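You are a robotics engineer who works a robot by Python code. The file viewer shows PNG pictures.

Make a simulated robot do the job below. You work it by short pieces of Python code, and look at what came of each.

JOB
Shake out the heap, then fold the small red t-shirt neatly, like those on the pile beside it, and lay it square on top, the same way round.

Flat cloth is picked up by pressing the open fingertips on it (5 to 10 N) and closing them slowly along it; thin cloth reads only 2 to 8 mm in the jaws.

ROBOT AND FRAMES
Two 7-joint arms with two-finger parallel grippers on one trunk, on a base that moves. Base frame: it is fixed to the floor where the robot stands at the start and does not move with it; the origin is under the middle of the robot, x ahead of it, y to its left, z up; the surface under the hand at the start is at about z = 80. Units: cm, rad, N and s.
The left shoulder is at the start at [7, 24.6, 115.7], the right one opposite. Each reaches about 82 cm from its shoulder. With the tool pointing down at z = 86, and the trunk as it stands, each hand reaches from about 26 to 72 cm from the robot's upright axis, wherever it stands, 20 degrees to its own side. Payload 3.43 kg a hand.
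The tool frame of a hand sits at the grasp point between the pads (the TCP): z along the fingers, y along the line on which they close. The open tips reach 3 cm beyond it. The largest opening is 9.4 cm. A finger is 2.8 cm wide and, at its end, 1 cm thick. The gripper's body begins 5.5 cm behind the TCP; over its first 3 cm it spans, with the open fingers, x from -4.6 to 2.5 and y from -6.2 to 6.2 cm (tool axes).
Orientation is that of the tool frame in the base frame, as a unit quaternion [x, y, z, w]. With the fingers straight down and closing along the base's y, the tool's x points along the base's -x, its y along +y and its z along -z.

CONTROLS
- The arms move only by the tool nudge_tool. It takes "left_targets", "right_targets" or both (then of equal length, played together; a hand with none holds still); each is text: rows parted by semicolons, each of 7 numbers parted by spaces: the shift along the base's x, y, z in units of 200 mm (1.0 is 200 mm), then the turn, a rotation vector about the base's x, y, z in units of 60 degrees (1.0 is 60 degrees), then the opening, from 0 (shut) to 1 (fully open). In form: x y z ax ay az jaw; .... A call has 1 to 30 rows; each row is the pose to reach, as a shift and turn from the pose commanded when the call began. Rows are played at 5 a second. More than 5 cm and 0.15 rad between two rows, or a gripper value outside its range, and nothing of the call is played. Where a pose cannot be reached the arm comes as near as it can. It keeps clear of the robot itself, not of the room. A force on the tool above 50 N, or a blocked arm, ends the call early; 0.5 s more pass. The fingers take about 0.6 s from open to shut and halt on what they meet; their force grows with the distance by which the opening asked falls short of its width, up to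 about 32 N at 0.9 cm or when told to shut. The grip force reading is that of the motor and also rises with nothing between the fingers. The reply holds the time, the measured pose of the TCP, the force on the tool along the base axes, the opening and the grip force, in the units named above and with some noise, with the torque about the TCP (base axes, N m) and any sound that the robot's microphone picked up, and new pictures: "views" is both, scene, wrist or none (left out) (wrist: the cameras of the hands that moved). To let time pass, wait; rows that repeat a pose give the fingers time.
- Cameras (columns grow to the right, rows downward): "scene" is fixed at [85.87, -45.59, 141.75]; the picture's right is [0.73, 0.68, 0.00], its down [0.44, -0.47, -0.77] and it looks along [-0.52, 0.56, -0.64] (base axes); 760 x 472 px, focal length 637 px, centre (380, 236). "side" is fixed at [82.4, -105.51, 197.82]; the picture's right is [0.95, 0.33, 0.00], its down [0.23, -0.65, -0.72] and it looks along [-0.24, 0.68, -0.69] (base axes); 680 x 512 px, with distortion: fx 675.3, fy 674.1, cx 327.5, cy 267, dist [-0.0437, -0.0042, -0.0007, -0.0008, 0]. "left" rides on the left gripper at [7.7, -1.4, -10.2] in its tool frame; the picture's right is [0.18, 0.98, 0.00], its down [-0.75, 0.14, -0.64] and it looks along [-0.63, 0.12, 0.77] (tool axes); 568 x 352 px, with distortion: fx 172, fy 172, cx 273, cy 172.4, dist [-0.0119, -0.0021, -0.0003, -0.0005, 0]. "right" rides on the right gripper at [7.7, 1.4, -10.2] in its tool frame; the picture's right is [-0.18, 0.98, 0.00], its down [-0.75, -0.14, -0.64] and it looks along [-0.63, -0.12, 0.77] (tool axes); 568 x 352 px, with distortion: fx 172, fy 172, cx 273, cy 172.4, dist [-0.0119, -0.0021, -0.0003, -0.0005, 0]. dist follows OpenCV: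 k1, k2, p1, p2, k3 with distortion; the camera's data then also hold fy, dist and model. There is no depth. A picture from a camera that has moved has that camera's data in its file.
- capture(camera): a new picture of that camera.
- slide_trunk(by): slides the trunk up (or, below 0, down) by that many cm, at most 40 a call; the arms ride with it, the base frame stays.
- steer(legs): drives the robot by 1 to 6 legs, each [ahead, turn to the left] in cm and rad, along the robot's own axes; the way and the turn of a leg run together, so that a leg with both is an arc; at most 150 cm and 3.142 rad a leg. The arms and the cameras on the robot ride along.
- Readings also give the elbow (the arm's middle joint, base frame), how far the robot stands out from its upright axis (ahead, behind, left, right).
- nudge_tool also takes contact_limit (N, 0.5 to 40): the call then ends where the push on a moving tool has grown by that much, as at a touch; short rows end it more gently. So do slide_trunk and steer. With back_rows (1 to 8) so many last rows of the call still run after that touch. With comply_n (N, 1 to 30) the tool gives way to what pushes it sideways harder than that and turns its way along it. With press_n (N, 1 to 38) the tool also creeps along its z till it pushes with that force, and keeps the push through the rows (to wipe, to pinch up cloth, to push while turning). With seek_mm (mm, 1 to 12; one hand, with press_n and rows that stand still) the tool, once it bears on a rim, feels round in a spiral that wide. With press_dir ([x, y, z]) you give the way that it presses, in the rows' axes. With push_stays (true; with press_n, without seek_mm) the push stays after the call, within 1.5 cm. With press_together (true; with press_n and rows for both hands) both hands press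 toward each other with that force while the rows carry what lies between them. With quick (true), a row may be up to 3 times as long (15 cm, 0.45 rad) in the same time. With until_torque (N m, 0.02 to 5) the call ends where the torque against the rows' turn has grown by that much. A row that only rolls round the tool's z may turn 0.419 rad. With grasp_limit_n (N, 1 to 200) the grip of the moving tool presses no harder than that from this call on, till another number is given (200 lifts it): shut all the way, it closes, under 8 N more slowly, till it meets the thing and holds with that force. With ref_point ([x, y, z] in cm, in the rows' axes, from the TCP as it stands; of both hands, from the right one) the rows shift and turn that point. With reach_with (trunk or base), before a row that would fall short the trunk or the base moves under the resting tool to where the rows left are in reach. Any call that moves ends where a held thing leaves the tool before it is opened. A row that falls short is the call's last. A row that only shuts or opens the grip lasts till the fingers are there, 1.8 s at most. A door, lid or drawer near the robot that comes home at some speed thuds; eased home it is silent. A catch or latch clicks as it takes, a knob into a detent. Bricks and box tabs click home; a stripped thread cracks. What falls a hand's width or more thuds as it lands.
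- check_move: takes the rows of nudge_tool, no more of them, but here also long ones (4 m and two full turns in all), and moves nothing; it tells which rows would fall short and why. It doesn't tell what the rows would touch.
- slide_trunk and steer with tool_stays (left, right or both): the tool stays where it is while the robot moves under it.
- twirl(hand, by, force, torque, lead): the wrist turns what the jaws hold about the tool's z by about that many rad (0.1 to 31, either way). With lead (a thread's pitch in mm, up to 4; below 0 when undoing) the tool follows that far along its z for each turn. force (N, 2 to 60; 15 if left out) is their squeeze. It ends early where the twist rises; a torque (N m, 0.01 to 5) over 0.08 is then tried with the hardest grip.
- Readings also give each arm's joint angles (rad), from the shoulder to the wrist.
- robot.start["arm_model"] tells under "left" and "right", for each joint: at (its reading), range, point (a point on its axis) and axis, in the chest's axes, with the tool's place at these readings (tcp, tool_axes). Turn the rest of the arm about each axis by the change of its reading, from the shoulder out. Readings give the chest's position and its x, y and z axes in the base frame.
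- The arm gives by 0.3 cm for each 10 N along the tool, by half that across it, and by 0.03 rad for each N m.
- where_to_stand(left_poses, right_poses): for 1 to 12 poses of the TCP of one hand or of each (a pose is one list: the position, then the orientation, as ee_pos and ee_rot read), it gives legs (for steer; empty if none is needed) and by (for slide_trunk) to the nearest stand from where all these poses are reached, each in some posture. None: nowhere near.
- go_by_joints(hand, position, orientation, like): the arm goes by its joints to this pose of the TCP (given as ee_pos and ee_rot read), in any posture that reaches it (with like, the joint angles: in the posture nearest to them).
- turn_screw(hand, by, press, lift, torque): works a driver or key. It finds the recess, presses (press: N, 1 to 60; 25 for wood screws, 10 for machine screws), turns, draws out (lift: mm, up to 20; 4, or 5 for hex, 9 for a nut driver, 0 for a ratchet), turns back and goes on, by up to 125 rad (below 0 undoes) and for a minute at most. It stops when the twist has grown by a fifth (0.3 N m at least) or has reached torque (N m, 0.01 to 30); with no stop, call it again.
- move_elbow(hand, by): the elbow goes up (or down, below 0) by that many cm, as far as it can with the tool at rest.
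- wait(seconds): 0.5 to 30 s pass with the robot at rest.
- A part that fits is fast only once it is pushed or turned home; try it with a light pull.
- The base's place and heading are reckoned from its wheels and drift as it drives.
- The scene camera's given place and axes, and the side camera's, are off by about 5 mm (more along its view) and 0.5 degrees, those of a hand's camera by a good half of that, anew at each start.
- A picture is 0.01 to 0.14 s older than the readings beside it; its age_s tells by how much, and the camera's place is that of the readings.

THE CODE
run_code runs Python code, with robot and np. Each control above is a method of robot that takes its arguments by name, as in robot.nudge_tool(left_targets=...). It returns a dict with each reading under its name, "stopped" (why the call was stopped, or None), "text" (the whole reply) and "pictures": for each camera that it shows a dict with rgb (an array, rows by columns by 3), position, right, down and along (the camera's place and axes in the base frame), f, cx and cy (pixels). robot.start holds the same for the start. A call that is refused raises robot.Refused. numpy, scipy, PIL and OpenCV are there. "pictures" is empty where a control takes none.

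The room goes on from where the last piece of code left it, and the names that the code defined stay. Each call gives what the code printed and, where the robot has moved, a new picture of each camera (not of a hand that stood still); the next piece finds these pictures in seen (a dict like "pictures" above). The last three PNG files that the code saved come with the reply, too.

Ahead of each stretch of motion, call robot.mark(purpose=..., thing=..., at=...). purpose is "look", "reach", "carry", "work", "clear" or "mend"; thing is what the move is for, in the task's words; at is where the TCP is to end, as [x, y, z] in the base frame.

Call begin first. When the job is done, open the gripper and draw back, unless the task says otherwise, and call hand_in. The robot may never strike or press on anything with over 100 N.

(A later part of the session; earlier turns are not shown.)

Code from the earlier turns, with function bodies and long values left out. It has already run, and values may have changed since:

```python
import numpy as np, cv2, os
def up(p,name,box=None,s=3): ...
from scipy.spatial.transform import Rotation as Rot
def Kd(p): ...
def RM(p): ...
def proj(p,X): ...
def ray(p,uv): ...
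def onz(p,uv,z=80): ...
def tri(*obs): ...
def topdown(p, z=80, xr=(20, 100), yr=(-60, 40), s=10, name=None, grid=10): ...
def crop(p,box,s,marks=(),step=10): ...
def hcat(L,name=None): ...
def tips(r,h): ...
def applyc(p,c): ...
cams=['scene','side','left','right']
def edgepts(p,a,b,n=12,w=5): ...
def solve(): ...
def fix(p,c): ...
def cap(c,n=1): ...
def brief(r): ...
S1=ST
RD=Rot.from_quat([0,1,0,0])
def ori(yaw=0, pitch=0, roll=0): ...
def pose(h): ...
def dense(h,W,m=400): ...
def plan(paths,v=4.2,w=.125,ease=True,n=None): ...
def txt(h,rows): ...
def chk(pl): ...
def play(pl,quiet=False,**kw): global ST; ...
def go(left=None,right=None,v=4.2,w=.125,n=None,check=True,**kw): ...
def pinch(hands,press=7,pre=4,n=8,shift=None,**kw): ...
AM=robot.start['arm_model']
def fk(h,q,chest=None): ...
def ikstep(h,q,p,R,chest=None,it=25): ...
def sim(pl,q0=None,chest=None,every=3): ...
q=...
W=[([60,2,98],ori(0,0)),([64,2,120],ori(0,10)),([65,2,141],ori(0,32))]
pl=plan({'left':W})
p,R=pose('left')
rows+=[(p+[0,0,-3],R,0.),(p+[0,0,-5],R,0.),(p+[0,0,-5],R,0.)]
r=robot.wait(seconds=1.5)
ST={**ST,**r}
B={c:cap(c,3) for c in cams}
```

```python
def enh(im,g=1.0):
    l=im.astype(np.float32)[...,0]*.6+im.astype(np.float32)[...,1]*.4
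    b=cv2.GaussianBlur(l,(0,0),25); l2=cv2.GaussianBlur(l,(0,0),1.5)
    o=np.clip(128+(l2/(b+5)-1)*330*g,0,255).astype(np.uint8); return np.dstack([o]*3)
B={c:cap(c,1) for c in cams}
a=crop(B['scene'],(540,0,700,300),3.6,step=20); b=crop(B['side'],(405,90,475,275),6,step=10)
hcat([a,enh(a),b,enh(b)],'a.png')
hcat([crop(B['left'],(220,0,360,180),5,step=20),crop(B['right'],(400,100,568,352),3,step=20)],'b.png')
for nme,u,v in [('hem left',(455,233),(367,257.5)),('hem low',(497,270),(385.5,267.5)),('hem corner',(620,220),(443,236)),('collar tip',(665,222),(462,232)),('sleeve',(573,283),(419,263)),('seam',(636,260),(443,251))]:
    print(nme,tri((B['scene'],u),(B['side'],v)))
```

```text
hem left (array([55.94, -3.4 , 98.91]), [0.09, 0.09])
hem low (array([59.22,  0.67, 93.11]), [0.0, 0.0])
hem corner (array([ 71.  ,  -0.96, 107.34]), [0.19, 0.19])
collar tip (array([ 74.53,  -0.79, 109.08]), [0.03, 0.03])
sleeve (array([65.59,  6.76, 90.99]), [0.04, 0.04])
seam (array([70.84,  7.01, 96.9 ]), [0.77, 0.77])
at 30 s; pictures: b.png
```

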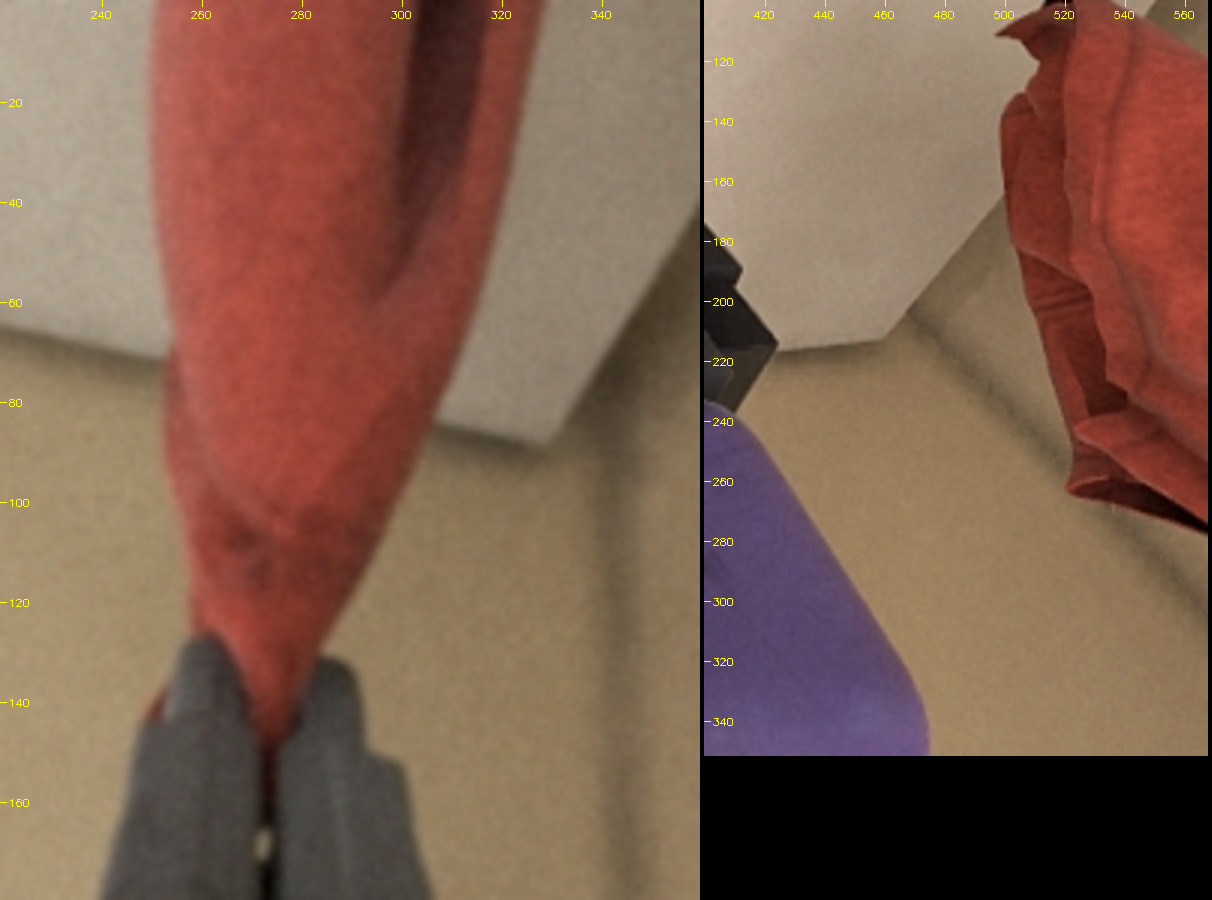

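View /workdir/runs/start0/a.png

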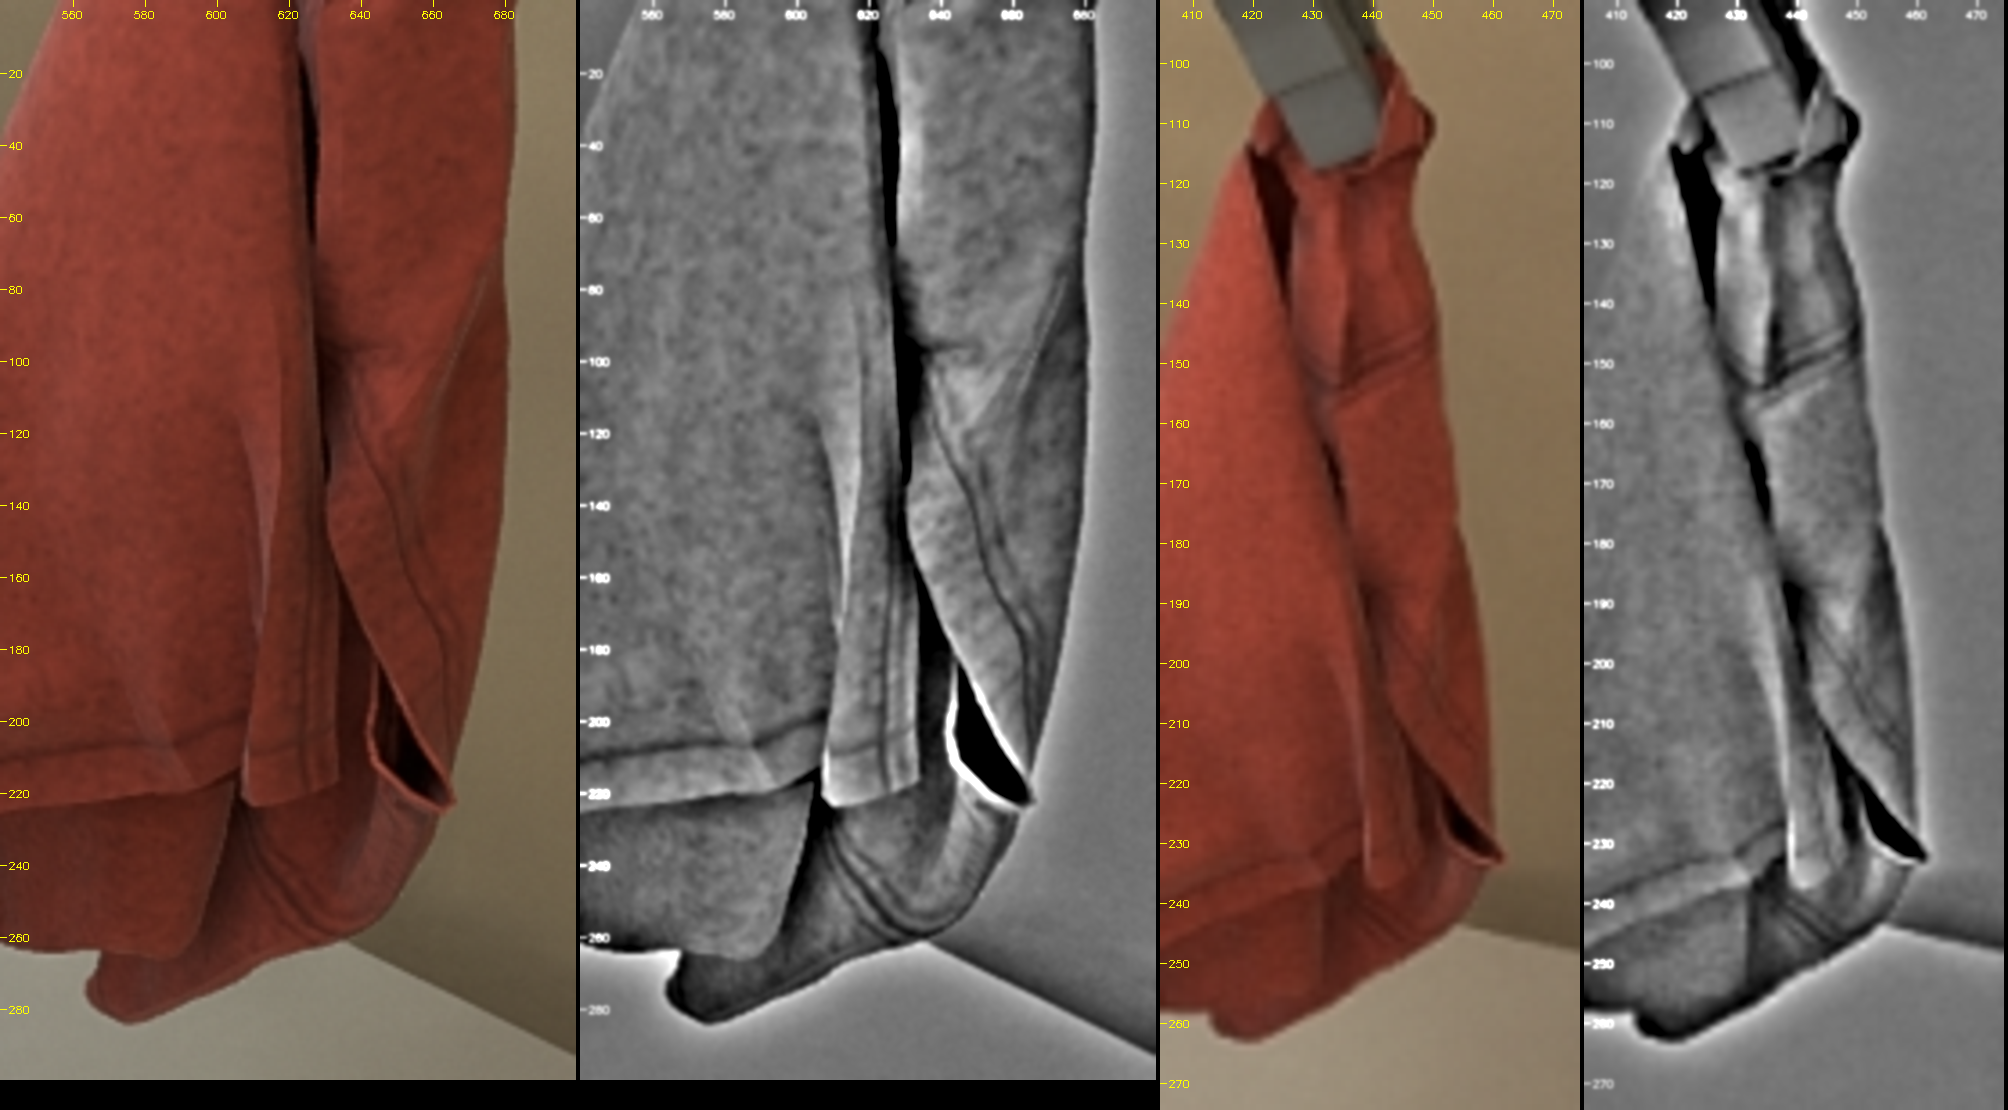

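```python
B={c:cap(c,3) for c in ('scene','side','right')}
pts={'hem left':(55.94,-3.4,98.91),'hem low':(59.22,.67,93.11),'hem corner':(71,-.96,107.34),'collar':(74.53,-.79,109.08),'sleeve':(65.59,6.76,90.99)}
a=crop(B['right'],(485,70,568,290),5,proj(B['right'],list(pts.values())))
b=crop(B['scene'],(440,190,620,300),5)
hcat([a,enh(a),np.vstack([b,enh(b)])],'a.png');
```

```text
at 30 s; pictures: a.png
```

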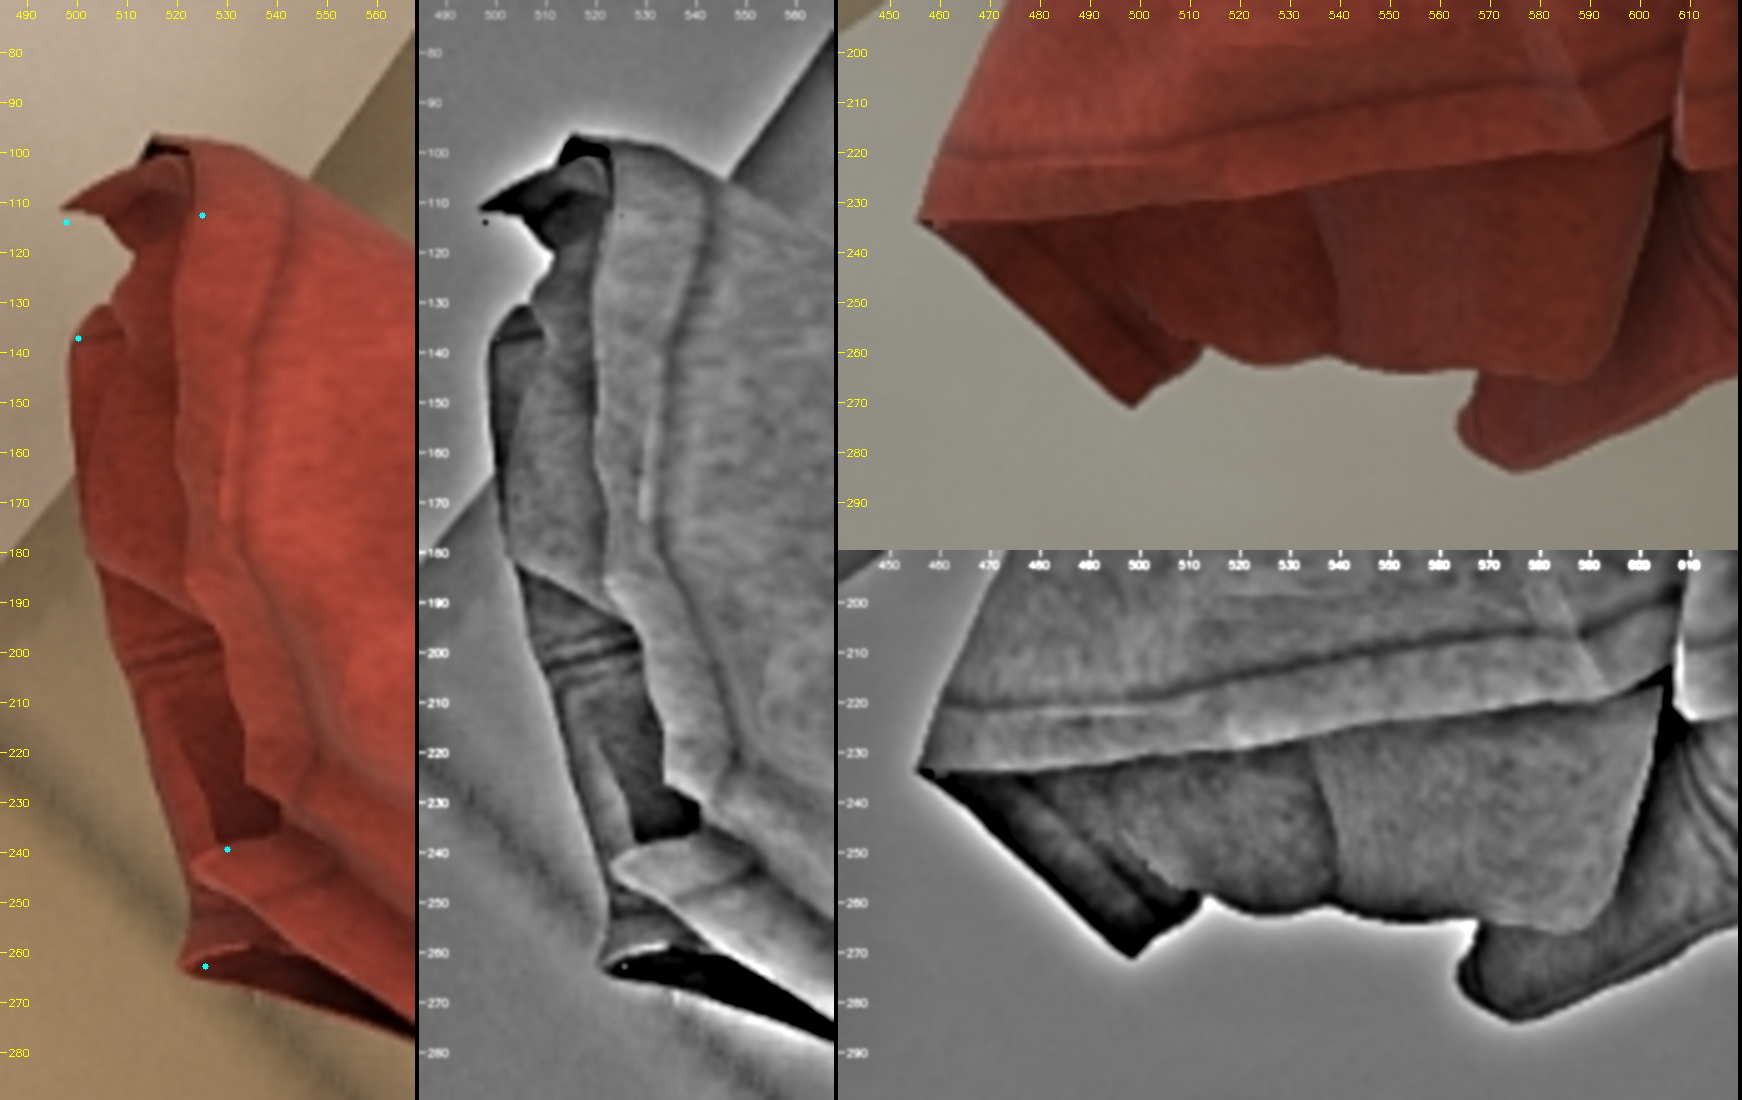

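```python
for nme,u,v,w in [('hem left',(455,233),(367,257.5),(515,97)),('hem low',(498,271),(385.5,267.5),(497,111)),('corner a',(608,223),(439,237),(523,243)),('corner b',(632,217),(448,233),(523,243)),('corner a2',(608,223),(439,237),(538,237)),('collar tip',(665,222),(462,232),(521,262)),('sleeve',(573,283),(419,263),(499,137)),('seam',(636,260),(443,251),(507,203)),('notch',(604,213),(438,231),(541,233)),('fold',(590,265),(430,256),(502,182))]:
    print(nme,tri((B['scene'],u),(B['side'],v),(B['right'],w)),tri((B['scene'],u),(B['right'],w)))
```

```text
hem left (array([55.12, -1.91, 96.88]), [0.62, 0.48, 0.83]) (array([54.93, -2.18, 96.88]), [0.68, 0.68])
hem low (array([59.08,  1.2 , 92.48]), [0.02, 0.08, 0.1]) (array([59.07,  1.15, 92.46]), [0.06, 0.06])
corner a (array([ 70.57,  -2.56, 107.92]), [0.17, 0.24, 0.14]) (array([ 70.73,  -2.5 , 107.85]), [0.06, 0.06])
corner b (array([ 71.91,  -0.77, 107.74]), [0.38, 0.23, 0.6]) (array([ 71.99,  -0.82, 107.67]), [0.49, 0.49])
corner a2 (array([ 70.17,  -1.16, 107.17]), [0.26, 0.28, 0.53]) (array([ 70.17,  -1.01, 107.24]), [0.39, 0.39])
collar tip (array([ 74.59,  -0.97, 109.06]), [0.15, 0.13, 0.27]) (array([ 74.63,  -1.  , 109.02]), [0.21, 0.21])
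sleeve (array([65.6 ,  6.76, 90.92]), [0.09, 0.02, 0.11]) (array([65.6 ,  6.75, 90.91]), [0.1, 0.1])
seam (array([ 71.72,   2.55, 100.76]), [0.85, 0.9, 0.08]) (array([ 72.26,   3.28, 100.64]), [0.21, 0.21])
notch (array([ 69.59,  -0.42, 107.34]), [0.21, 0.27, 0.08]) (array([ 69.5 ,  -0.62, 107.3 ]), [0.03, 0.03])
fold (array([68.62,  1.66, 98.83]), [0.25, 0.23, 0.03]) (array([68.68,  1.81, 98.85]), [0.12, 0.12])
at 30 s; pictures: none, as the robot has not moved
```

```python
def frame(z,x):
    z=np.array(z,float);z/=np.linalg.norm(z);x=np.array(x,float);x-=z*(x@z);x/=np.linalg.norm(x)
    return Rot.from_matrix(np.array([x,np.cross(z,x),z]).T)
d=np.array([0.05,np.cos(.2),np.sin(.2)])
for cx in (-1,1):
    Rg=frame(d,[0,0,cx])
    W=[([70.3,-11,106.6],Rg,.4),([70.7,-3.2,108.3],Rg,.4),([66,-6,120],frame([0,1,-.3],[-1 if cx<0 else 1,0,0])),([62,-10,135],frame([0,1,-1],[0,0,-cx]))]
    pl=plan({'right':W}); print(cx,chk(pl)); sim(pl,every=4)
```

```text
-1 every row is in reach
right 0 [ 52. -33. 108.] elb [ 31. -61. 129.] q [ 2.6   1.03  0.85  2.25 -0.57 -1.68  1.49] err 0.0
right 4 [ 59. -31. 107.] elb [ 31. -63. 124.] q [ 2.38  1.22  0.97  2.22 -0.92 -1.25  0.98] err 0.0
right 8 [ 64. -27. 107.] elb [ 32. -63. 121.] q [ 2.1   1.23  1.07  2.13 -0.97 -0.69  0.31] err 0.0
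right 12 [ 68. -21. 107.] elb [ 37. -61. 114.] q [ 1.48  1.09  1.54  1.93 -0.41 -0.46 -0.75] err 0.0
right 16 [ 70. -13. 107.] elb [ 42. -54. 104.] q [ 1.02  0.7   1.99  1.57 -0.07 -0.78 -1.38] err 0.0
right 20 [ 71.  -3. 109.] elb [ 46. -46. 105.] q [ 1.12  0.41  1.93  1.4  -0.09 -0.7  -1.35] err 0.0
right 24 [ 70.  -4. 113.] elb [ 47. -50. 112.] q [ 1.43  0.54  1.67  1.56 -0.03 -0.5  -0.81] err 0.0
right 28 [ 68.  -5. 116.] elb [ 46. -51. 121.] q [ 1.81  0.58  1.37  1.64  0.12 -0.52 -0.21] err 0.0
right 32 [ 66.  -6. 120.] elb [ 44. -50. 128.] q [ 2.09  0.54  1.17  1.59  0.3  -0.75  0.4 ] err 0.0
right 36 [ 65.  -7. 124.] elb [ 40. -48. 135.] q [ 2.42  0.48  0.96  1.64  0.39 -0.76  0.99] err 0.0
right 40 [ 63.  -8. 129.] elb [ 35. -45. 140.] q [ 2.67  0.35  0.79  1.54  0.52 -0.99  1.64] err 0.0
right 44 [ 62. -10. 134.] elb [ 34. -41. 142.] q [ 2.75  0.21  0.71  1.32  0.67 -1.38  2.33] err 0.0
right 46 [ 62. -10. 135.] elb [ 34. -40. 142.] q [ 2.75  0.18  0.7   1.24  0.72 -1.51  2.53] err 0.0
1 right hand would fall short: row 22 (row 22: joint 6, 7 at its end (1 is at the shoulder); short by 1.5 cm and 4.276 rad; another posture of the arm reaches the last pose; with reach_with the robot looks for a place from which the rows are in reach)
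right 0 [ 52. -33. 108.] elb [ 32. -60. 130.] q [ 2.59  0.99  0.83  2.2  -0.48 -1.71  1.52] err 0.0
right 4 [ 58. -32. 107.] elb [ 36. -58. 128.] q [ 2.35  0.9   0.85  1.81 -0.16 -1.66  1.41] err 0.0
right 8 [ 63. -28. 107.] elb [ 41. -56. 125.] q [ 2.1   0.79  0.91  1.52  0.21 -1.63  1.41] err 0.0
right 12 [ 67. -22. 107.] elb [ 44. -54. 121.] q [ 1.88  0.71  1.01  1.38  0.51 -1.5   1.42] err 0.0
right 16 [ 70. -15. 107.] elb [ 46. -52. 117.] q [ 1.67  0.65  1.14  1.4   0.76 -1.19  1.3 ] err 0.0
right 20 [ 71.  -3. 108.] elb [ 48. -46. 114.] q [ 1.54  0.41  1.29  1.35  0.94 -0.88  1.1 ] err 0.0
right 24 [ 70.  -4. 112.] elb [ 48. -48. 120.] q [ 1.77  0.47  1.17  1.52  0.99 -0.67  1.53] err 0.0
right 28 [ 68.  -5. 115.] elb [ 45. -48. 127.] q [ 2.07  0.46  0.98  1.62  1.01 -0.63  2.13] err 0.0
right 32 [ 67.  -6. 119.] elb [ 42. -46. 133.] q [ 2.34  0.37  0.79  1.62  1.01 -0.8   2.87] err 0.0
right 36 [ 65.  -7. 122.] elb [ 38. -41. 139.] q [ 2.61  0.18  0.57  1.77  1.47 -0.78  2.95] err 4.4
right 40 [ 64.  -8. 127.] elb [ 36. -49. 138.] q [ 2.61  0.49  0.86  2.05  1.57 -0.15  2.95] err 6.4
right 44 [ 63.  -9. 131.] elb [ 41. -49. 133.] q [2.28 0.5  1.41 1.44 2.27 1.25 1.81] err 0.0
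right 48 [ 62. -10. 135.] elb [ 40. -46. 136.] q [2.39 0.4  1.34 1.24 2.3  1.54 2.01] err 0.0
at 30 s; pictures: scene, side
```

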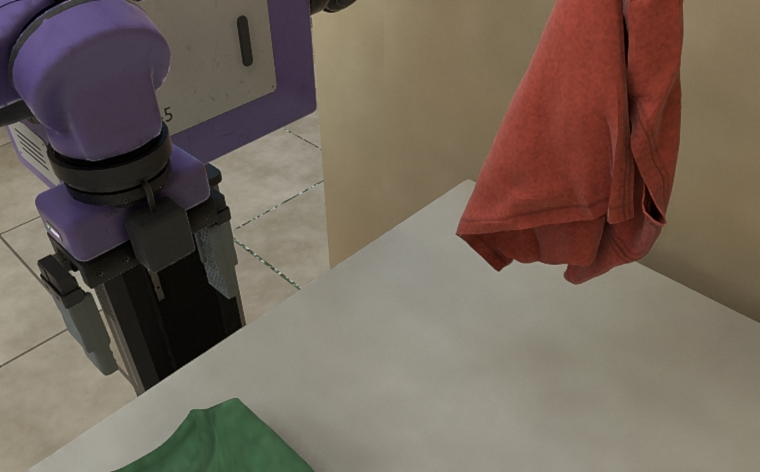

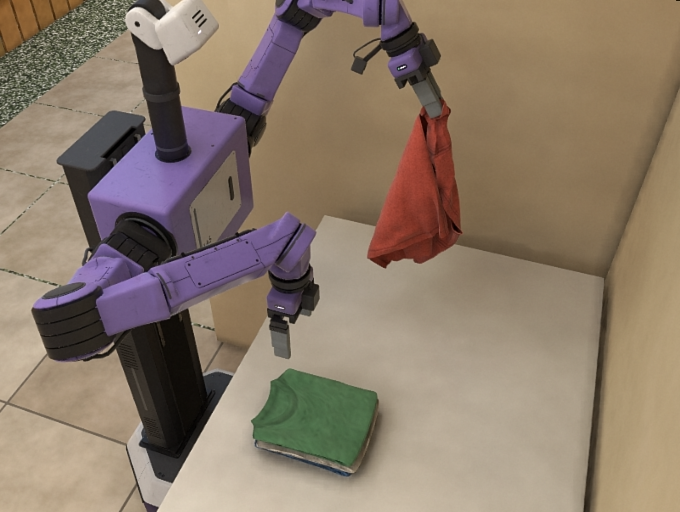

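```python
Rg=frame(d,[0,0,-1])
robot.mark(purpose='reach',thing='hem corner of the red t-shirt',at=[70.7,-3.2,108.3])
r=go(right=[([70.4,-9,107.1],Rg,.4)],w=.14)
B={c:cap(c,2) for c in ('scene','side','right')}
a=crop(B['right'],(180,30,380,230),4,proj(B['right'],[[70.7,-2.5,107.85],[74.6,-1,109.05],[69.5,-.6,107.3],[72,-.8,107.7]]))
hcat([a,enh(a),crop(B['scene'],(520,130,700,330),4,step=20)],'a.png');
```

```text
t 34.2 stopped None
left [64.99, 1.94, 135.71] [0.0, 0.961, -0.002, 0.276] F [-0.6, 0.0, -0.8] w 0.76 gf 27.5 elb [32.0, 23.7, 140.1] q [2.768, 0.496, 1.028, 1.459, -0.456, -1.751, 1.316]
right [70.37, -9.03, 107.09] [-0.435, 0.459, 0.533, 0.563] F [0.6, 0.7, -3.5] w 3.72 gf 0.1 elb [42.6, -47.6, 99.7] q [0.866, 0.45, 2.231, 1.433, -0.298, -0.923, -1.297]
[13.95, -12.49, 0.0] [61.0, 27.0, 44.0, 43.0] [13.85, -12.47, 115.82]
["right joints allow a turn about the tool's z of: [5.061, -1.92]"]
at 34 s; pictures: scene, right, side
```

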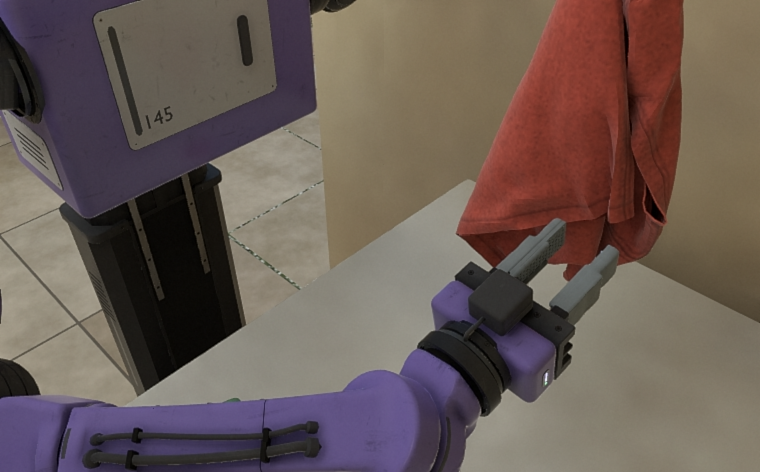

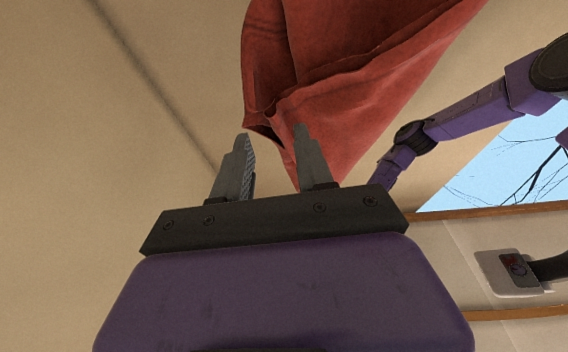

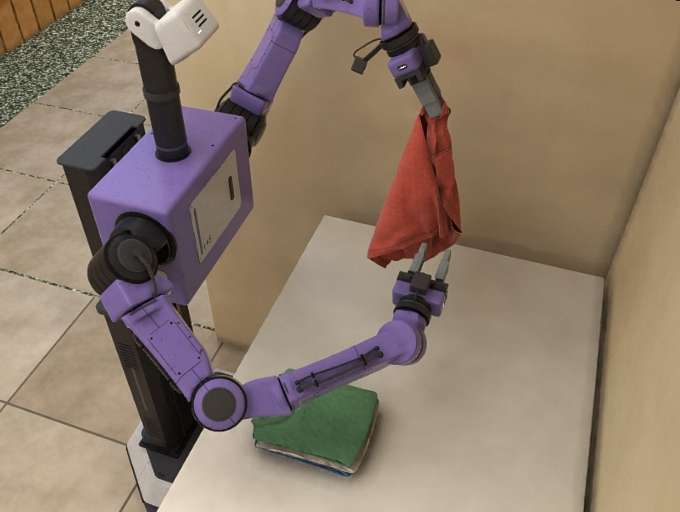

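View /workdir/runs/start0/a.png

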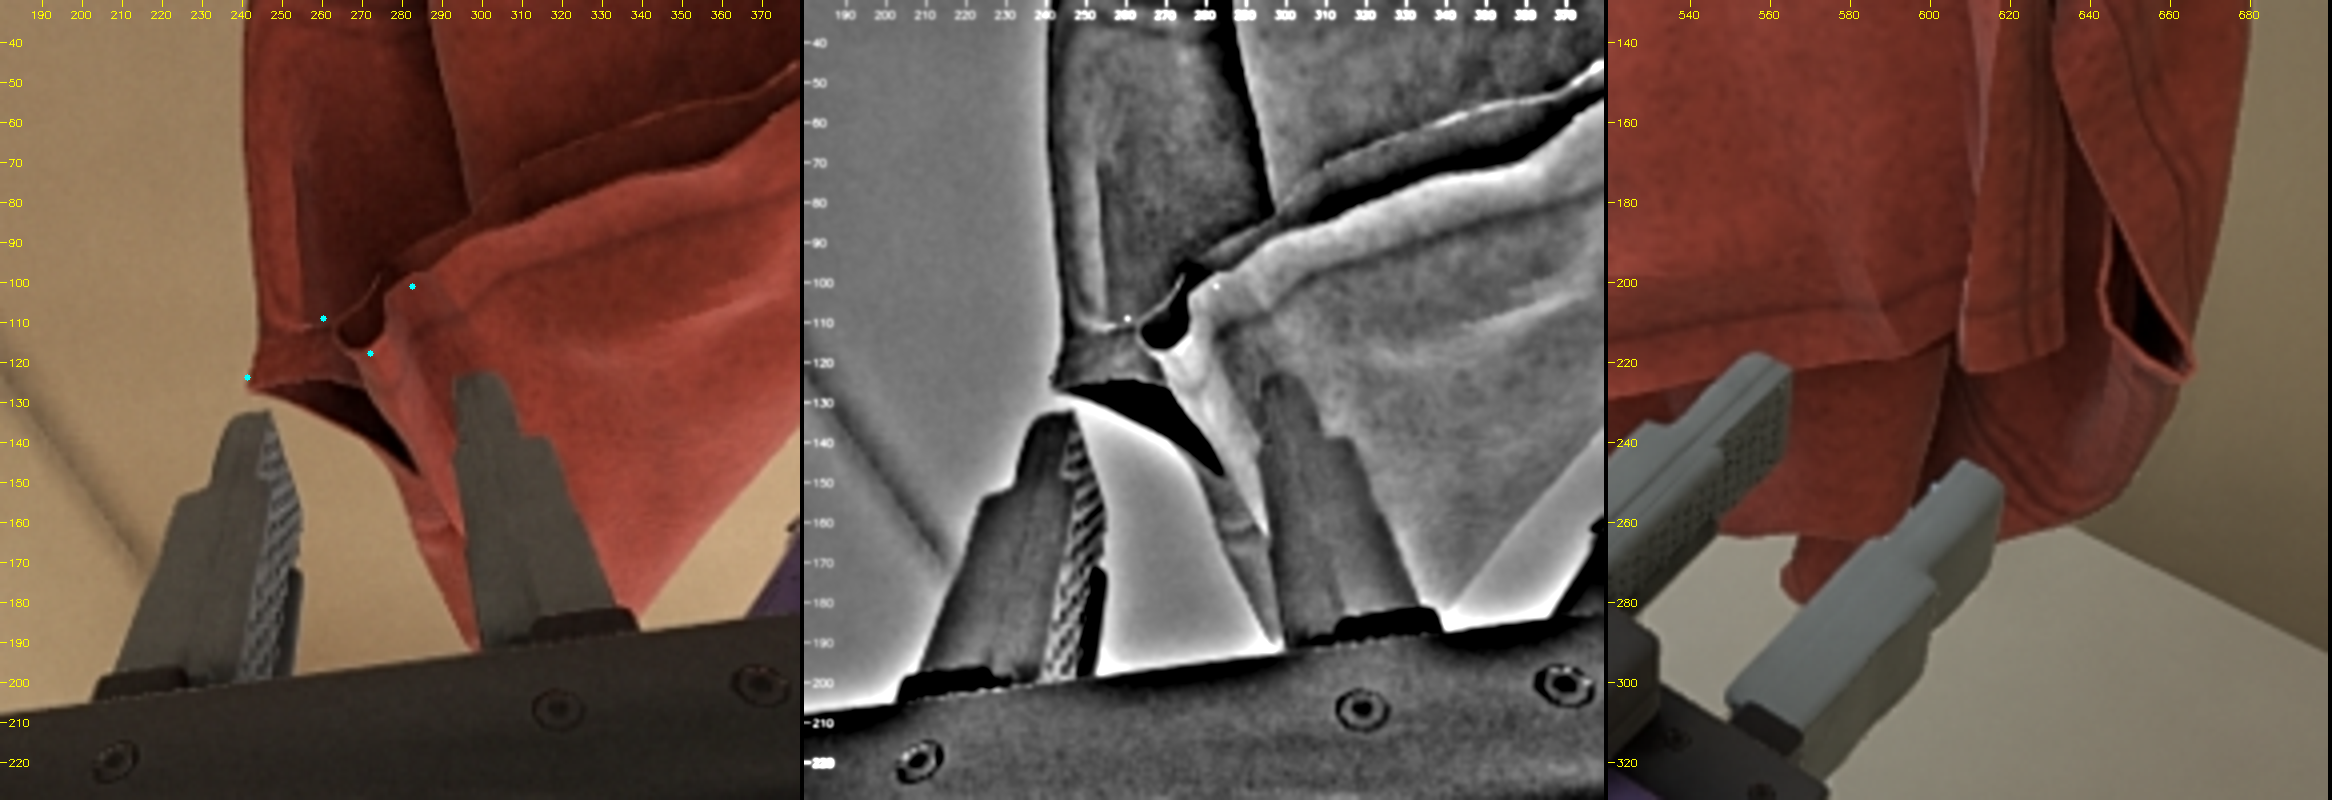

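```python
for nme,u,w in [('ridge a',(608,223),(274,114)),('ridge b',(632,217),(263,112)),('ridge mid',(620,221),(268,117)),('lower band',(643,208),(260,124)),('lower band2',(645,185),(271,126)),('upper band',(645,185),(265,137)),('upper band2',(631,148),(273,142)),('tip',(665,222),(241,126))]:
    print(nme,tri((B['scene'],u),(B['right'],w)))
```

```text
ridge a (array([ 70.54,  -2.13, 107.65]), [0.06, 0.06])
ridge b (array([ 71.86,  -0.67, 108.15]), [0.04, 0.04])
ridge mid (array([ 71.31,  -1.79, 108.11]), [0.1, 0.1])
lower band (array([ 72.54,  -0.83, 109.55]), [0.04, 0.04])
lower band2 (array([ 71.64,   0.37, 110.89]), [0.17, 0.17])
upper band (array([ 72.26,  -0.84, 111.62]), [0.09, 0.09])
upper band2 (array([ 7.0840e+01, -9.0000e-02,  1.1363e+02]), [0.86, 0.86])
tip (array([ 74.67,  -1.07, 109.3 ]), [0.05, 0.05])
at 34 s; pictures: none, as the robot has not moved
```

```python
tc=lambda t:np.array(t)-3*d
rows=[(tc([70.9,-4.2,107.9]),Rg,.33),(tc([71.0,-2.6,108.3]),Rg,.33),(tc([70.95,-1.4,108.5]),Rg,.33),(tc([70.8,-.7,108.65]),Rg,.32),(tc([70.4,-.1,108.8]),Rg,.28),(tc([70.1,.3,108.9]),Rg,.2),(tc([70,.5,108.9]),Rg,.1),(tc([70,.5,108.9]),Rg,0),(tc([70,.5,108.9]),Rg,0)]
r=play({'right':rows})
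B={c:cap(c,2) for c in ('scene','side','right')}
a=crop(B['right'],(200,60,350,210),4)
hcat([a,crop(B['scene'],(540,130,690,280),4,step=20)],'a.png');
```

```text
t 41.2 stopped None
left [64.99, 1.95, 135.71] [0.0, 0.961, -0.002, 0.276] F [0.1, 0.6, -0.2] w 0.76 gf 27.5 elb [31.99, 23.6, 140.0] q [2.768, 0.494, 1.028, 1.457, -0.454, -1.752, 1.316]
right [69.83, -2.42, 108.28] [-0.438, 0.458, 0.532, 0.562] F [1.4, -0.3, -3.8] w 0.28 gf 14.5 elb [44.4, -43.6, 100.0] q [0.923, 0.309, 2.175, 1.384, -0.398, -0.806, -1.3]
[13.95, -12.49, 0.0] [61.0, 27.0, 44.0, 39.0] [13.86, -12.47, 115.74]
["right joints allow a turn about the tool's z of: [5.061, -1.92]"]
at 41 s; pictures: scene, right, side, a.png
```

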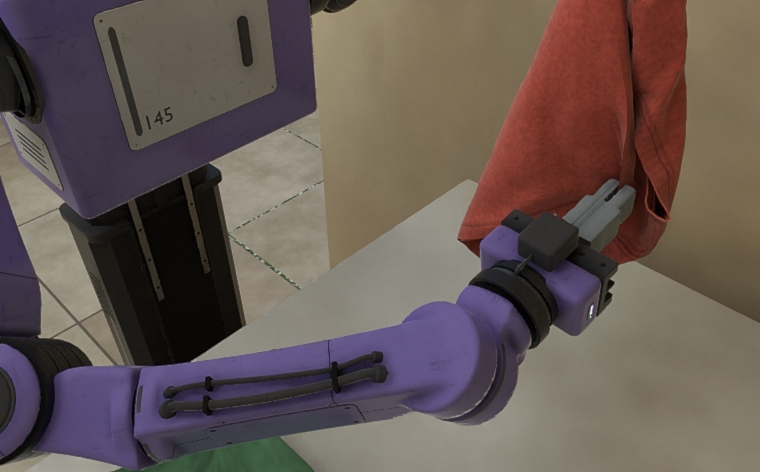

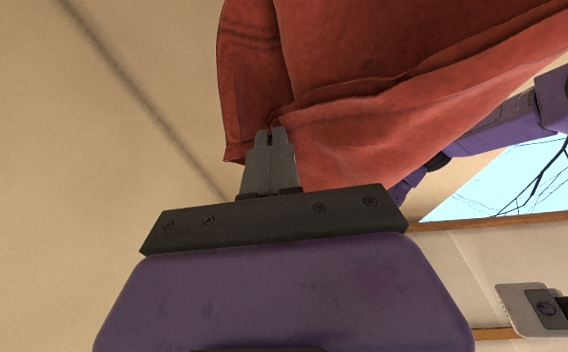

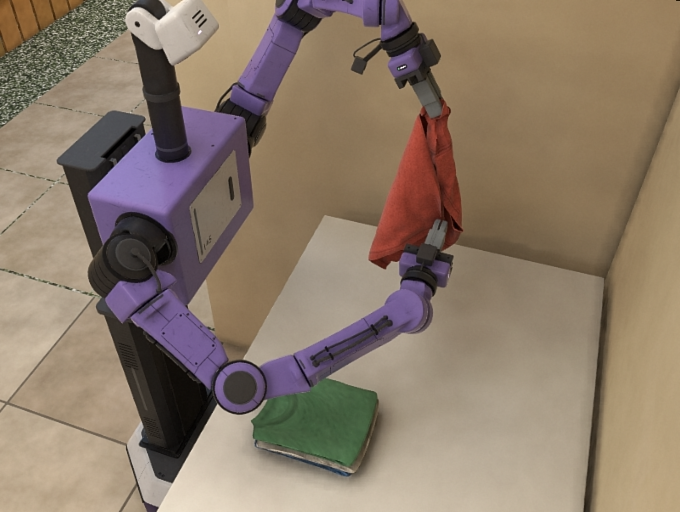

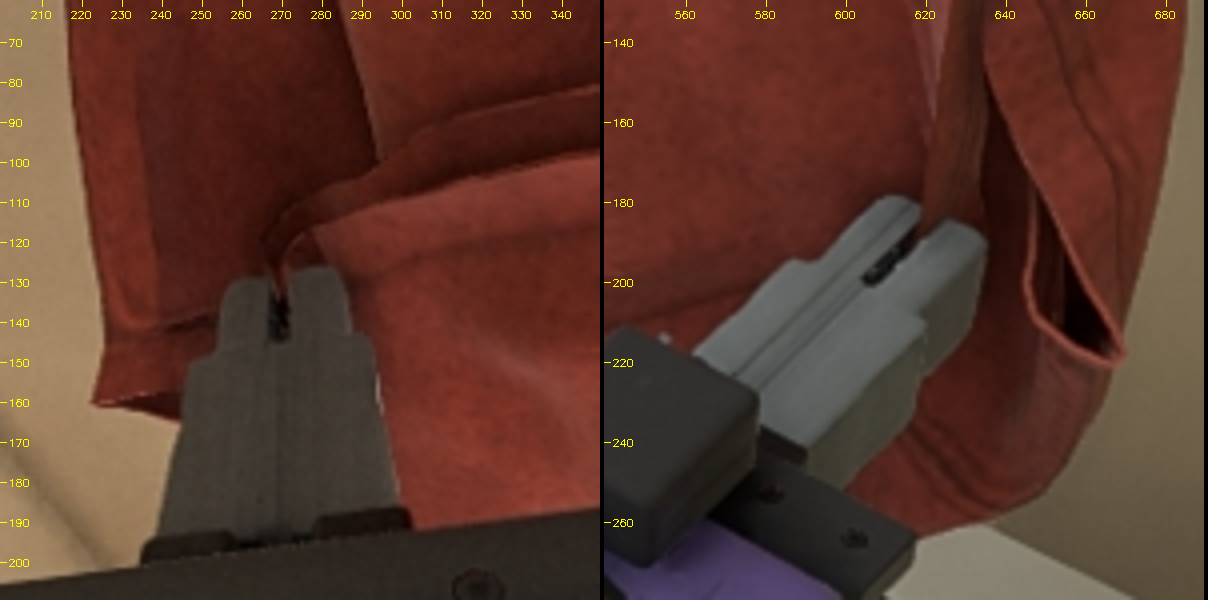

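```python
def tp(t,R): return np.array(t,float)-3*R.as_matrix()[:,2]
def tipof(h): p,R=pose(h); return p+3*R.as_matrix()[:,2]
Ra=frame([0,1,-.1],[-.6,0,-.8]); Rb=frame([0,1,-.35],[-.95,0,-.3]); Rc=frame([0.1,1,-.55],[-1,0,0])
La=ori(0,28);Lb=ori(0,22);Lc=ori(0,18)
WR=[(tp([68,-8,117],Ra),Ra),(tp([65,-9,127],Rb),Rb),(tp([62,-6,136],Rc),Rc)]
WL=[(tp([66,9,131],La),La),(tp([66,13,127],Lb),Lb),(tp([66,12.5,123],Lc),Lc)]
pl=plan({'left':WL,'right':WR},v=3.2); print(chk(pl)); sim(pl,every=4)
print([round(np.linalg.norm(a[0]+3*a[1].as_matrix()[:,2]-b[0]-3*b[1].as_matrix()[:,2]),1) for a,b in zip(pl['left'],pl['right'])])
```

```text
every row is in reach
left 0 [ 65.   3. 136.] elb [ 32.  24. 140.] q [ 2.77  0.51  1.02  1.46 -0.45 -1.76  1.31] err 0.0
left 4 [ 65.   8. 134.] elb [ 31.  27. 138.] q [ 2.78  0.63  0.99  1.52 -0.44 -1.81  1.26] err 0.0
left 8 [ 65.  12. 132.] elb [ 31.  29. 137.] q [ 2.77  0.72  0.95  1.54 -0.43 -1.86  1.22] err 0.0
left 12 [ 65.  13. 129.] elb [ 32.  30. 136.] q [ 2.73  0.76  0.91  1.58 -0.43 -1.86  1.21] err 0.0
left 15 [ 65.  12. 126.] elb [ 32.  30. 135.] q [ 2.7   0.76  0.9   1.61 -0.44 -1.84  1.22] err 0.0
right 0 [ 70.  -4. 109.] elb [ 45. -45. 101.] q [ 0.96  0.37  2.15  1.43 -0.39 -0.79 -1.21] err 0.0
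right 4 [ 68. -10. 115.] elb [ 45. -53. 110.] q [ 1.29  0.66  1.93  1.6  -0.3  -0.81 -0.51] err 0.0
right 8 [ 67. -12. 122.] elb [ 44. -54. 119.] q [ 1.68  0.73  1.72  1.63 -0.25 -0.89  0.2 ] err 0.0
right 12 [ 64. -11. 131.] elb [ 42. -53. 128.] q [ 2.08  0.67  1.55  1.55 -0.17 -1.05  0.9 ] err 0.0
right 15 [ 62.  -9. 137.] elb [ 41. -49. 133.] q [ 2.3   0.53  1.48  1.42 -0.13 -1.16  1.27] err 0.0
[np.float64(24.0), np.float64(23.2), np.float64(22.8), np.float64(22.6), np.float64(22.5), np.float64(22.2), np.float64(21.9), np.float64(21.7), np.float64(21.7), np.float64(21.8), np.float64(22.0), np.float64(22.0), np.float64(22.0), np.float64(22.1), np.float64(22.6), np.float64(23.0)]
at 41 s; pictures: scene, side
```

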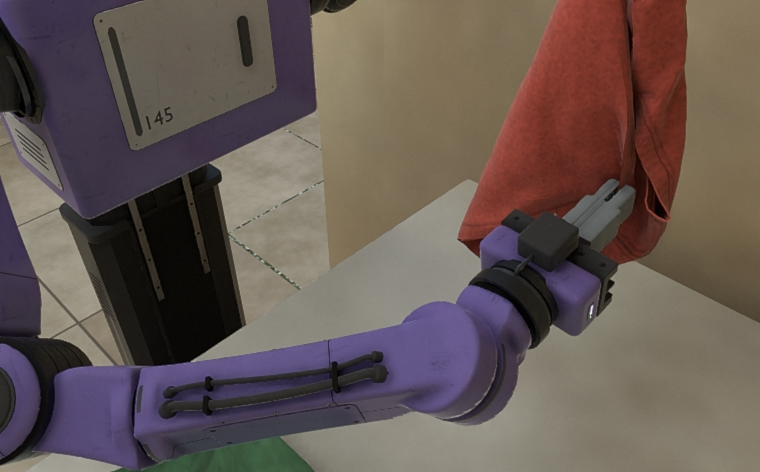

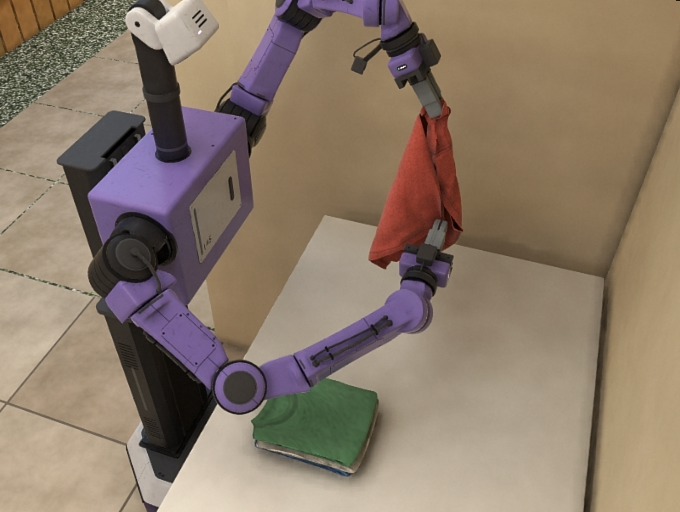

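```python
WR=[(tp([68,-13,116],Ra),Ra),(tp([66,-19,126],Rb),Rb),(tp([63,-16,136],Rc),Rc)]
WL=[(tp([67,2,131],La),La),(tp([68,2.5,127],Lb),Lb),(tp([68,2,123],Lc),Lc)]
pl=plan({'left':WL,'right':WR},v=3.2); c=chk(pl); print(c); sim(pl,every=4)
def gap(pl): return [float(round(np.linalg.norm(a[0]+3*a[1].as_matrix()[:,2]-b[0]-3*b[1].as_matrix()[:,2]),1)) for a,b in zip(pl['left'],pl['right'])]
print(gap(pl))
def maxelb(pl,h='left'):
    q=np.array(ST[h+'_joint angles']);m=-99
    for p,R,j in pl[h]:
        q,e=ikstep(h,q,p,R); m=max(m,fk(h,q)[2][3][1])
    return m
if 'every row' in c and maxelb(pl)<26.5 and max(gap(pl))<24.7:
    robot.mark(purpose='work',thing='spread the red t-shirt between the hands',at=list(WR[-1][0]))
    r=play(pl)
```

```text
every row is in reach
left 0 [ 65.   2. 136.] elb [ 32.  24. 140.] q [ 2.76  0.49  1.03  1.45 -0.45 -1.76  1.32] err 0.0
left 4 [ 65.   2. 134.] elb [ 33.  23. 140.] q [ 2.74  0.48  1.02  1.44 -0.42 -1.77  1.31] err 0.0
left 8 [ 66.   2. 132.] elb [ 34.  23. 139.] q [ 2.7   0.48  1.    1.43 -0.39 -1.79  1.3 ] err 0.0
left 12 [ 67.   2. 129.] elb [ 35.  23. 139.] q [ 2.65  0.48  0.99  1.44 -0.38 -1.78  1.3 ] err 0.0
left 16 [ 67.   2. 126.] elb [ 36.  23. 138.] q [ 2.61  0.48  0.97  1.48 -0.38 -1.75  1.3 ] err 0.0
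right 0 [ 70.  -4. 109.] elb [ 44. -45. 101.] q [ 0.95  0.37  2.15  1.44 -0.39 -0.79 -1.21] err 0.0
right 4 [ 68. -13. 114.] elb [ 43. -54. 109.] q [ 1.22  0.73  1.99  1.63 -0.27 -0.88 -0.55] err 0.0
right 8 [ 67. -19. 120.] elb [ 41. -58. 116.] q [ 1.55  0.9   1.83  1.65 -0.18 -1.07  0.12] err 0.0
right 12 [ 66. -22. 129.] elb [ 40. -58. 122.] q [ 1.88  0.89  1.71  1.56 -0.12 -1.29  0.81] err 0.0
right 16 [ 63. -19. 137.] elb [ 40. -55. 129.] q [ 2.18  0.75  1.63  1.45 -0.14 -1.39  1.32] err 0.0
[24.1, 23.3, 22.7, 22.2, 21.8, 21.4, 21.1, 21.0, 21.1, 21.3, 21.5, 21.6, 21.6, 21.5, 21.8, 22.4, 22.8]
t 45.2 stopped None
left [67.12, 2.03, 125.89] [0.0, 0.987, 0.001, 0.159] F [-0.3, 0.1, 0.2] w 0.76 gf 27.5 elb [35.9, 23.3, 138.1] q [2.611, 0.48, 0.965, 1.48, -0.389, -1.744, 1.3]
right [62.8, -18.59, 137.44] [0.024, 0.858, 0.512, 0.038] F [0.4, 0.2, -3.1] w 0.28 gf 14.4 elb [39.8, -54.6, 129.2] q [2.178, 0.749, 1.632, 1.456, -0.143, -1.382, 1.316]
[13.95, -12.49, 0.0] [56.0, 27.0, 44.0, 49.0] [13.86, -12.48, 115.8]
["left joints allow a turn about the tool's z of: [5.061, -2.269]", "right joints allow a turn about the tool's z of: [2.269, -4.712]"]
at 45 s; pictures: scene, right, left, side
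```

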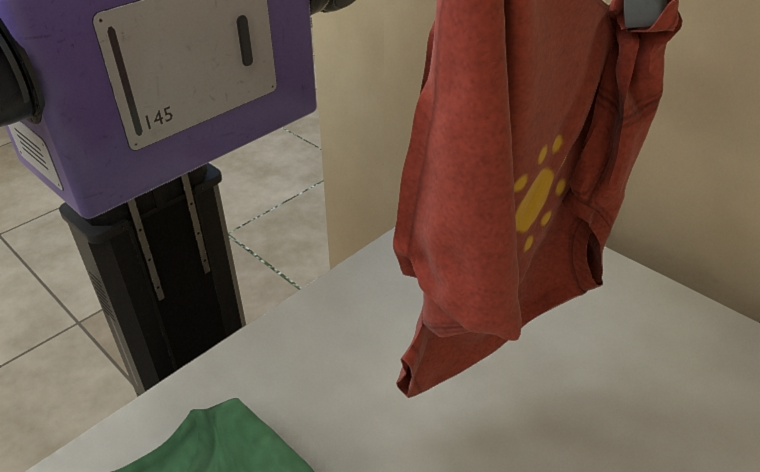

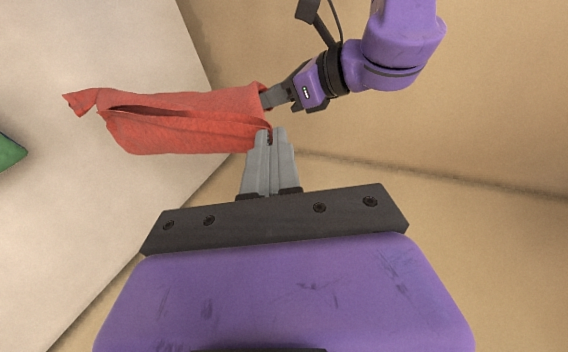

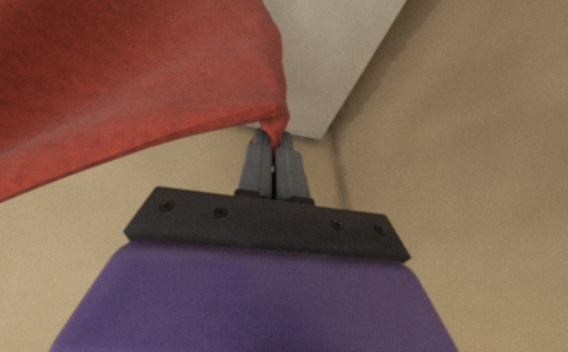

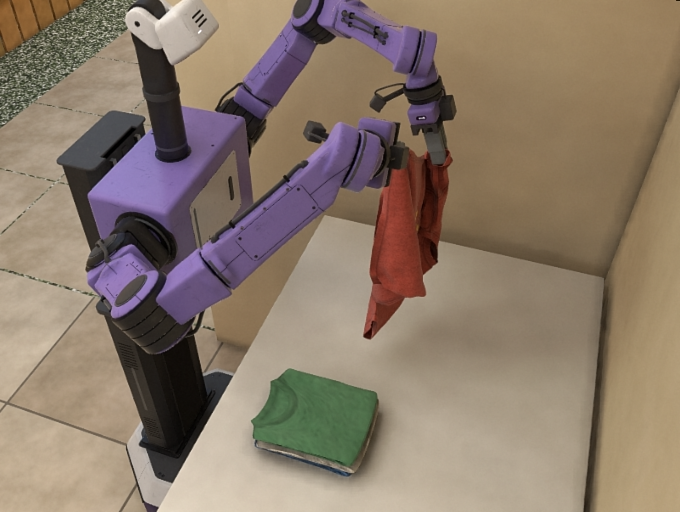

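```python
B={c:cap(c,1) for c in ('scene','side','right')}
print('other corner',tri((B['scene'],(403,273)),(B['right'],(98,112))), 'sleeve',tri((B['scene'],(408,397)),(B['right'],(62,95)),(B['side'],(367,339))))
p,R=pose('left')
robot.mark(purpose='clear',thing='sleeve of the red t-shirt',at=[64,7,125])
pl={'left':[(p+[0,-.7,-1.5],R,0.),(p+[0,-1.3,-3],R,0.),(p+[0,-1.5,-3.5],R,.3),(p+[0,-1.5,-3.5],R,.55),(p+[0,-1,-2.5],R,.55),(p+[-.7,1,-1],R,.55),(p+[-2,3.5,-1],R,.55),(p+[-3,5,-1],R,.55)]}
print(maxelb(pl))
r=play(pl)
r=robot.wait(seconds=2); ST={**ST,**r}
```

```text
other corner (array([ 61.2 , -17.54, 106.34]), [0.0, 0.0]) sleeve (array([ 59.83, -15.18,  86.36]), [0.35, 0.47, 0.18])
28.214724411294473
t 53.0 stopped None
left [64.02, 7.05, 124.9] [0.0, 0.987, 0.002, 0.16] F [0.3, -0.9, -0.3] w 5.16 gf 0.0 elb [32.8, 28.3, 136.8] q [2.698, 0.67, 0.929, 1.674, -0.436, -1.758, 1.307]
right [62.79, -18.55, 137.49] [0.023, 0.859, 0.511, 0.037] F [0.0, -0.2, -4.1] w 0.28 gf 14.5 elb [39.8, -54.6, 129.2] q [2.18, 0.745, 1.632, 1.45, -0.141, -1.388, 1.318]
[13.95, -12.49, 0.0] [53.0, 27.0, 49.0, 49.0] [13.85, -12.43, 115.74]
["left joints allow a turn about the tool's z of: [5.236, -1.92]"]
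at 56 s; pictures: scene, left, side
```

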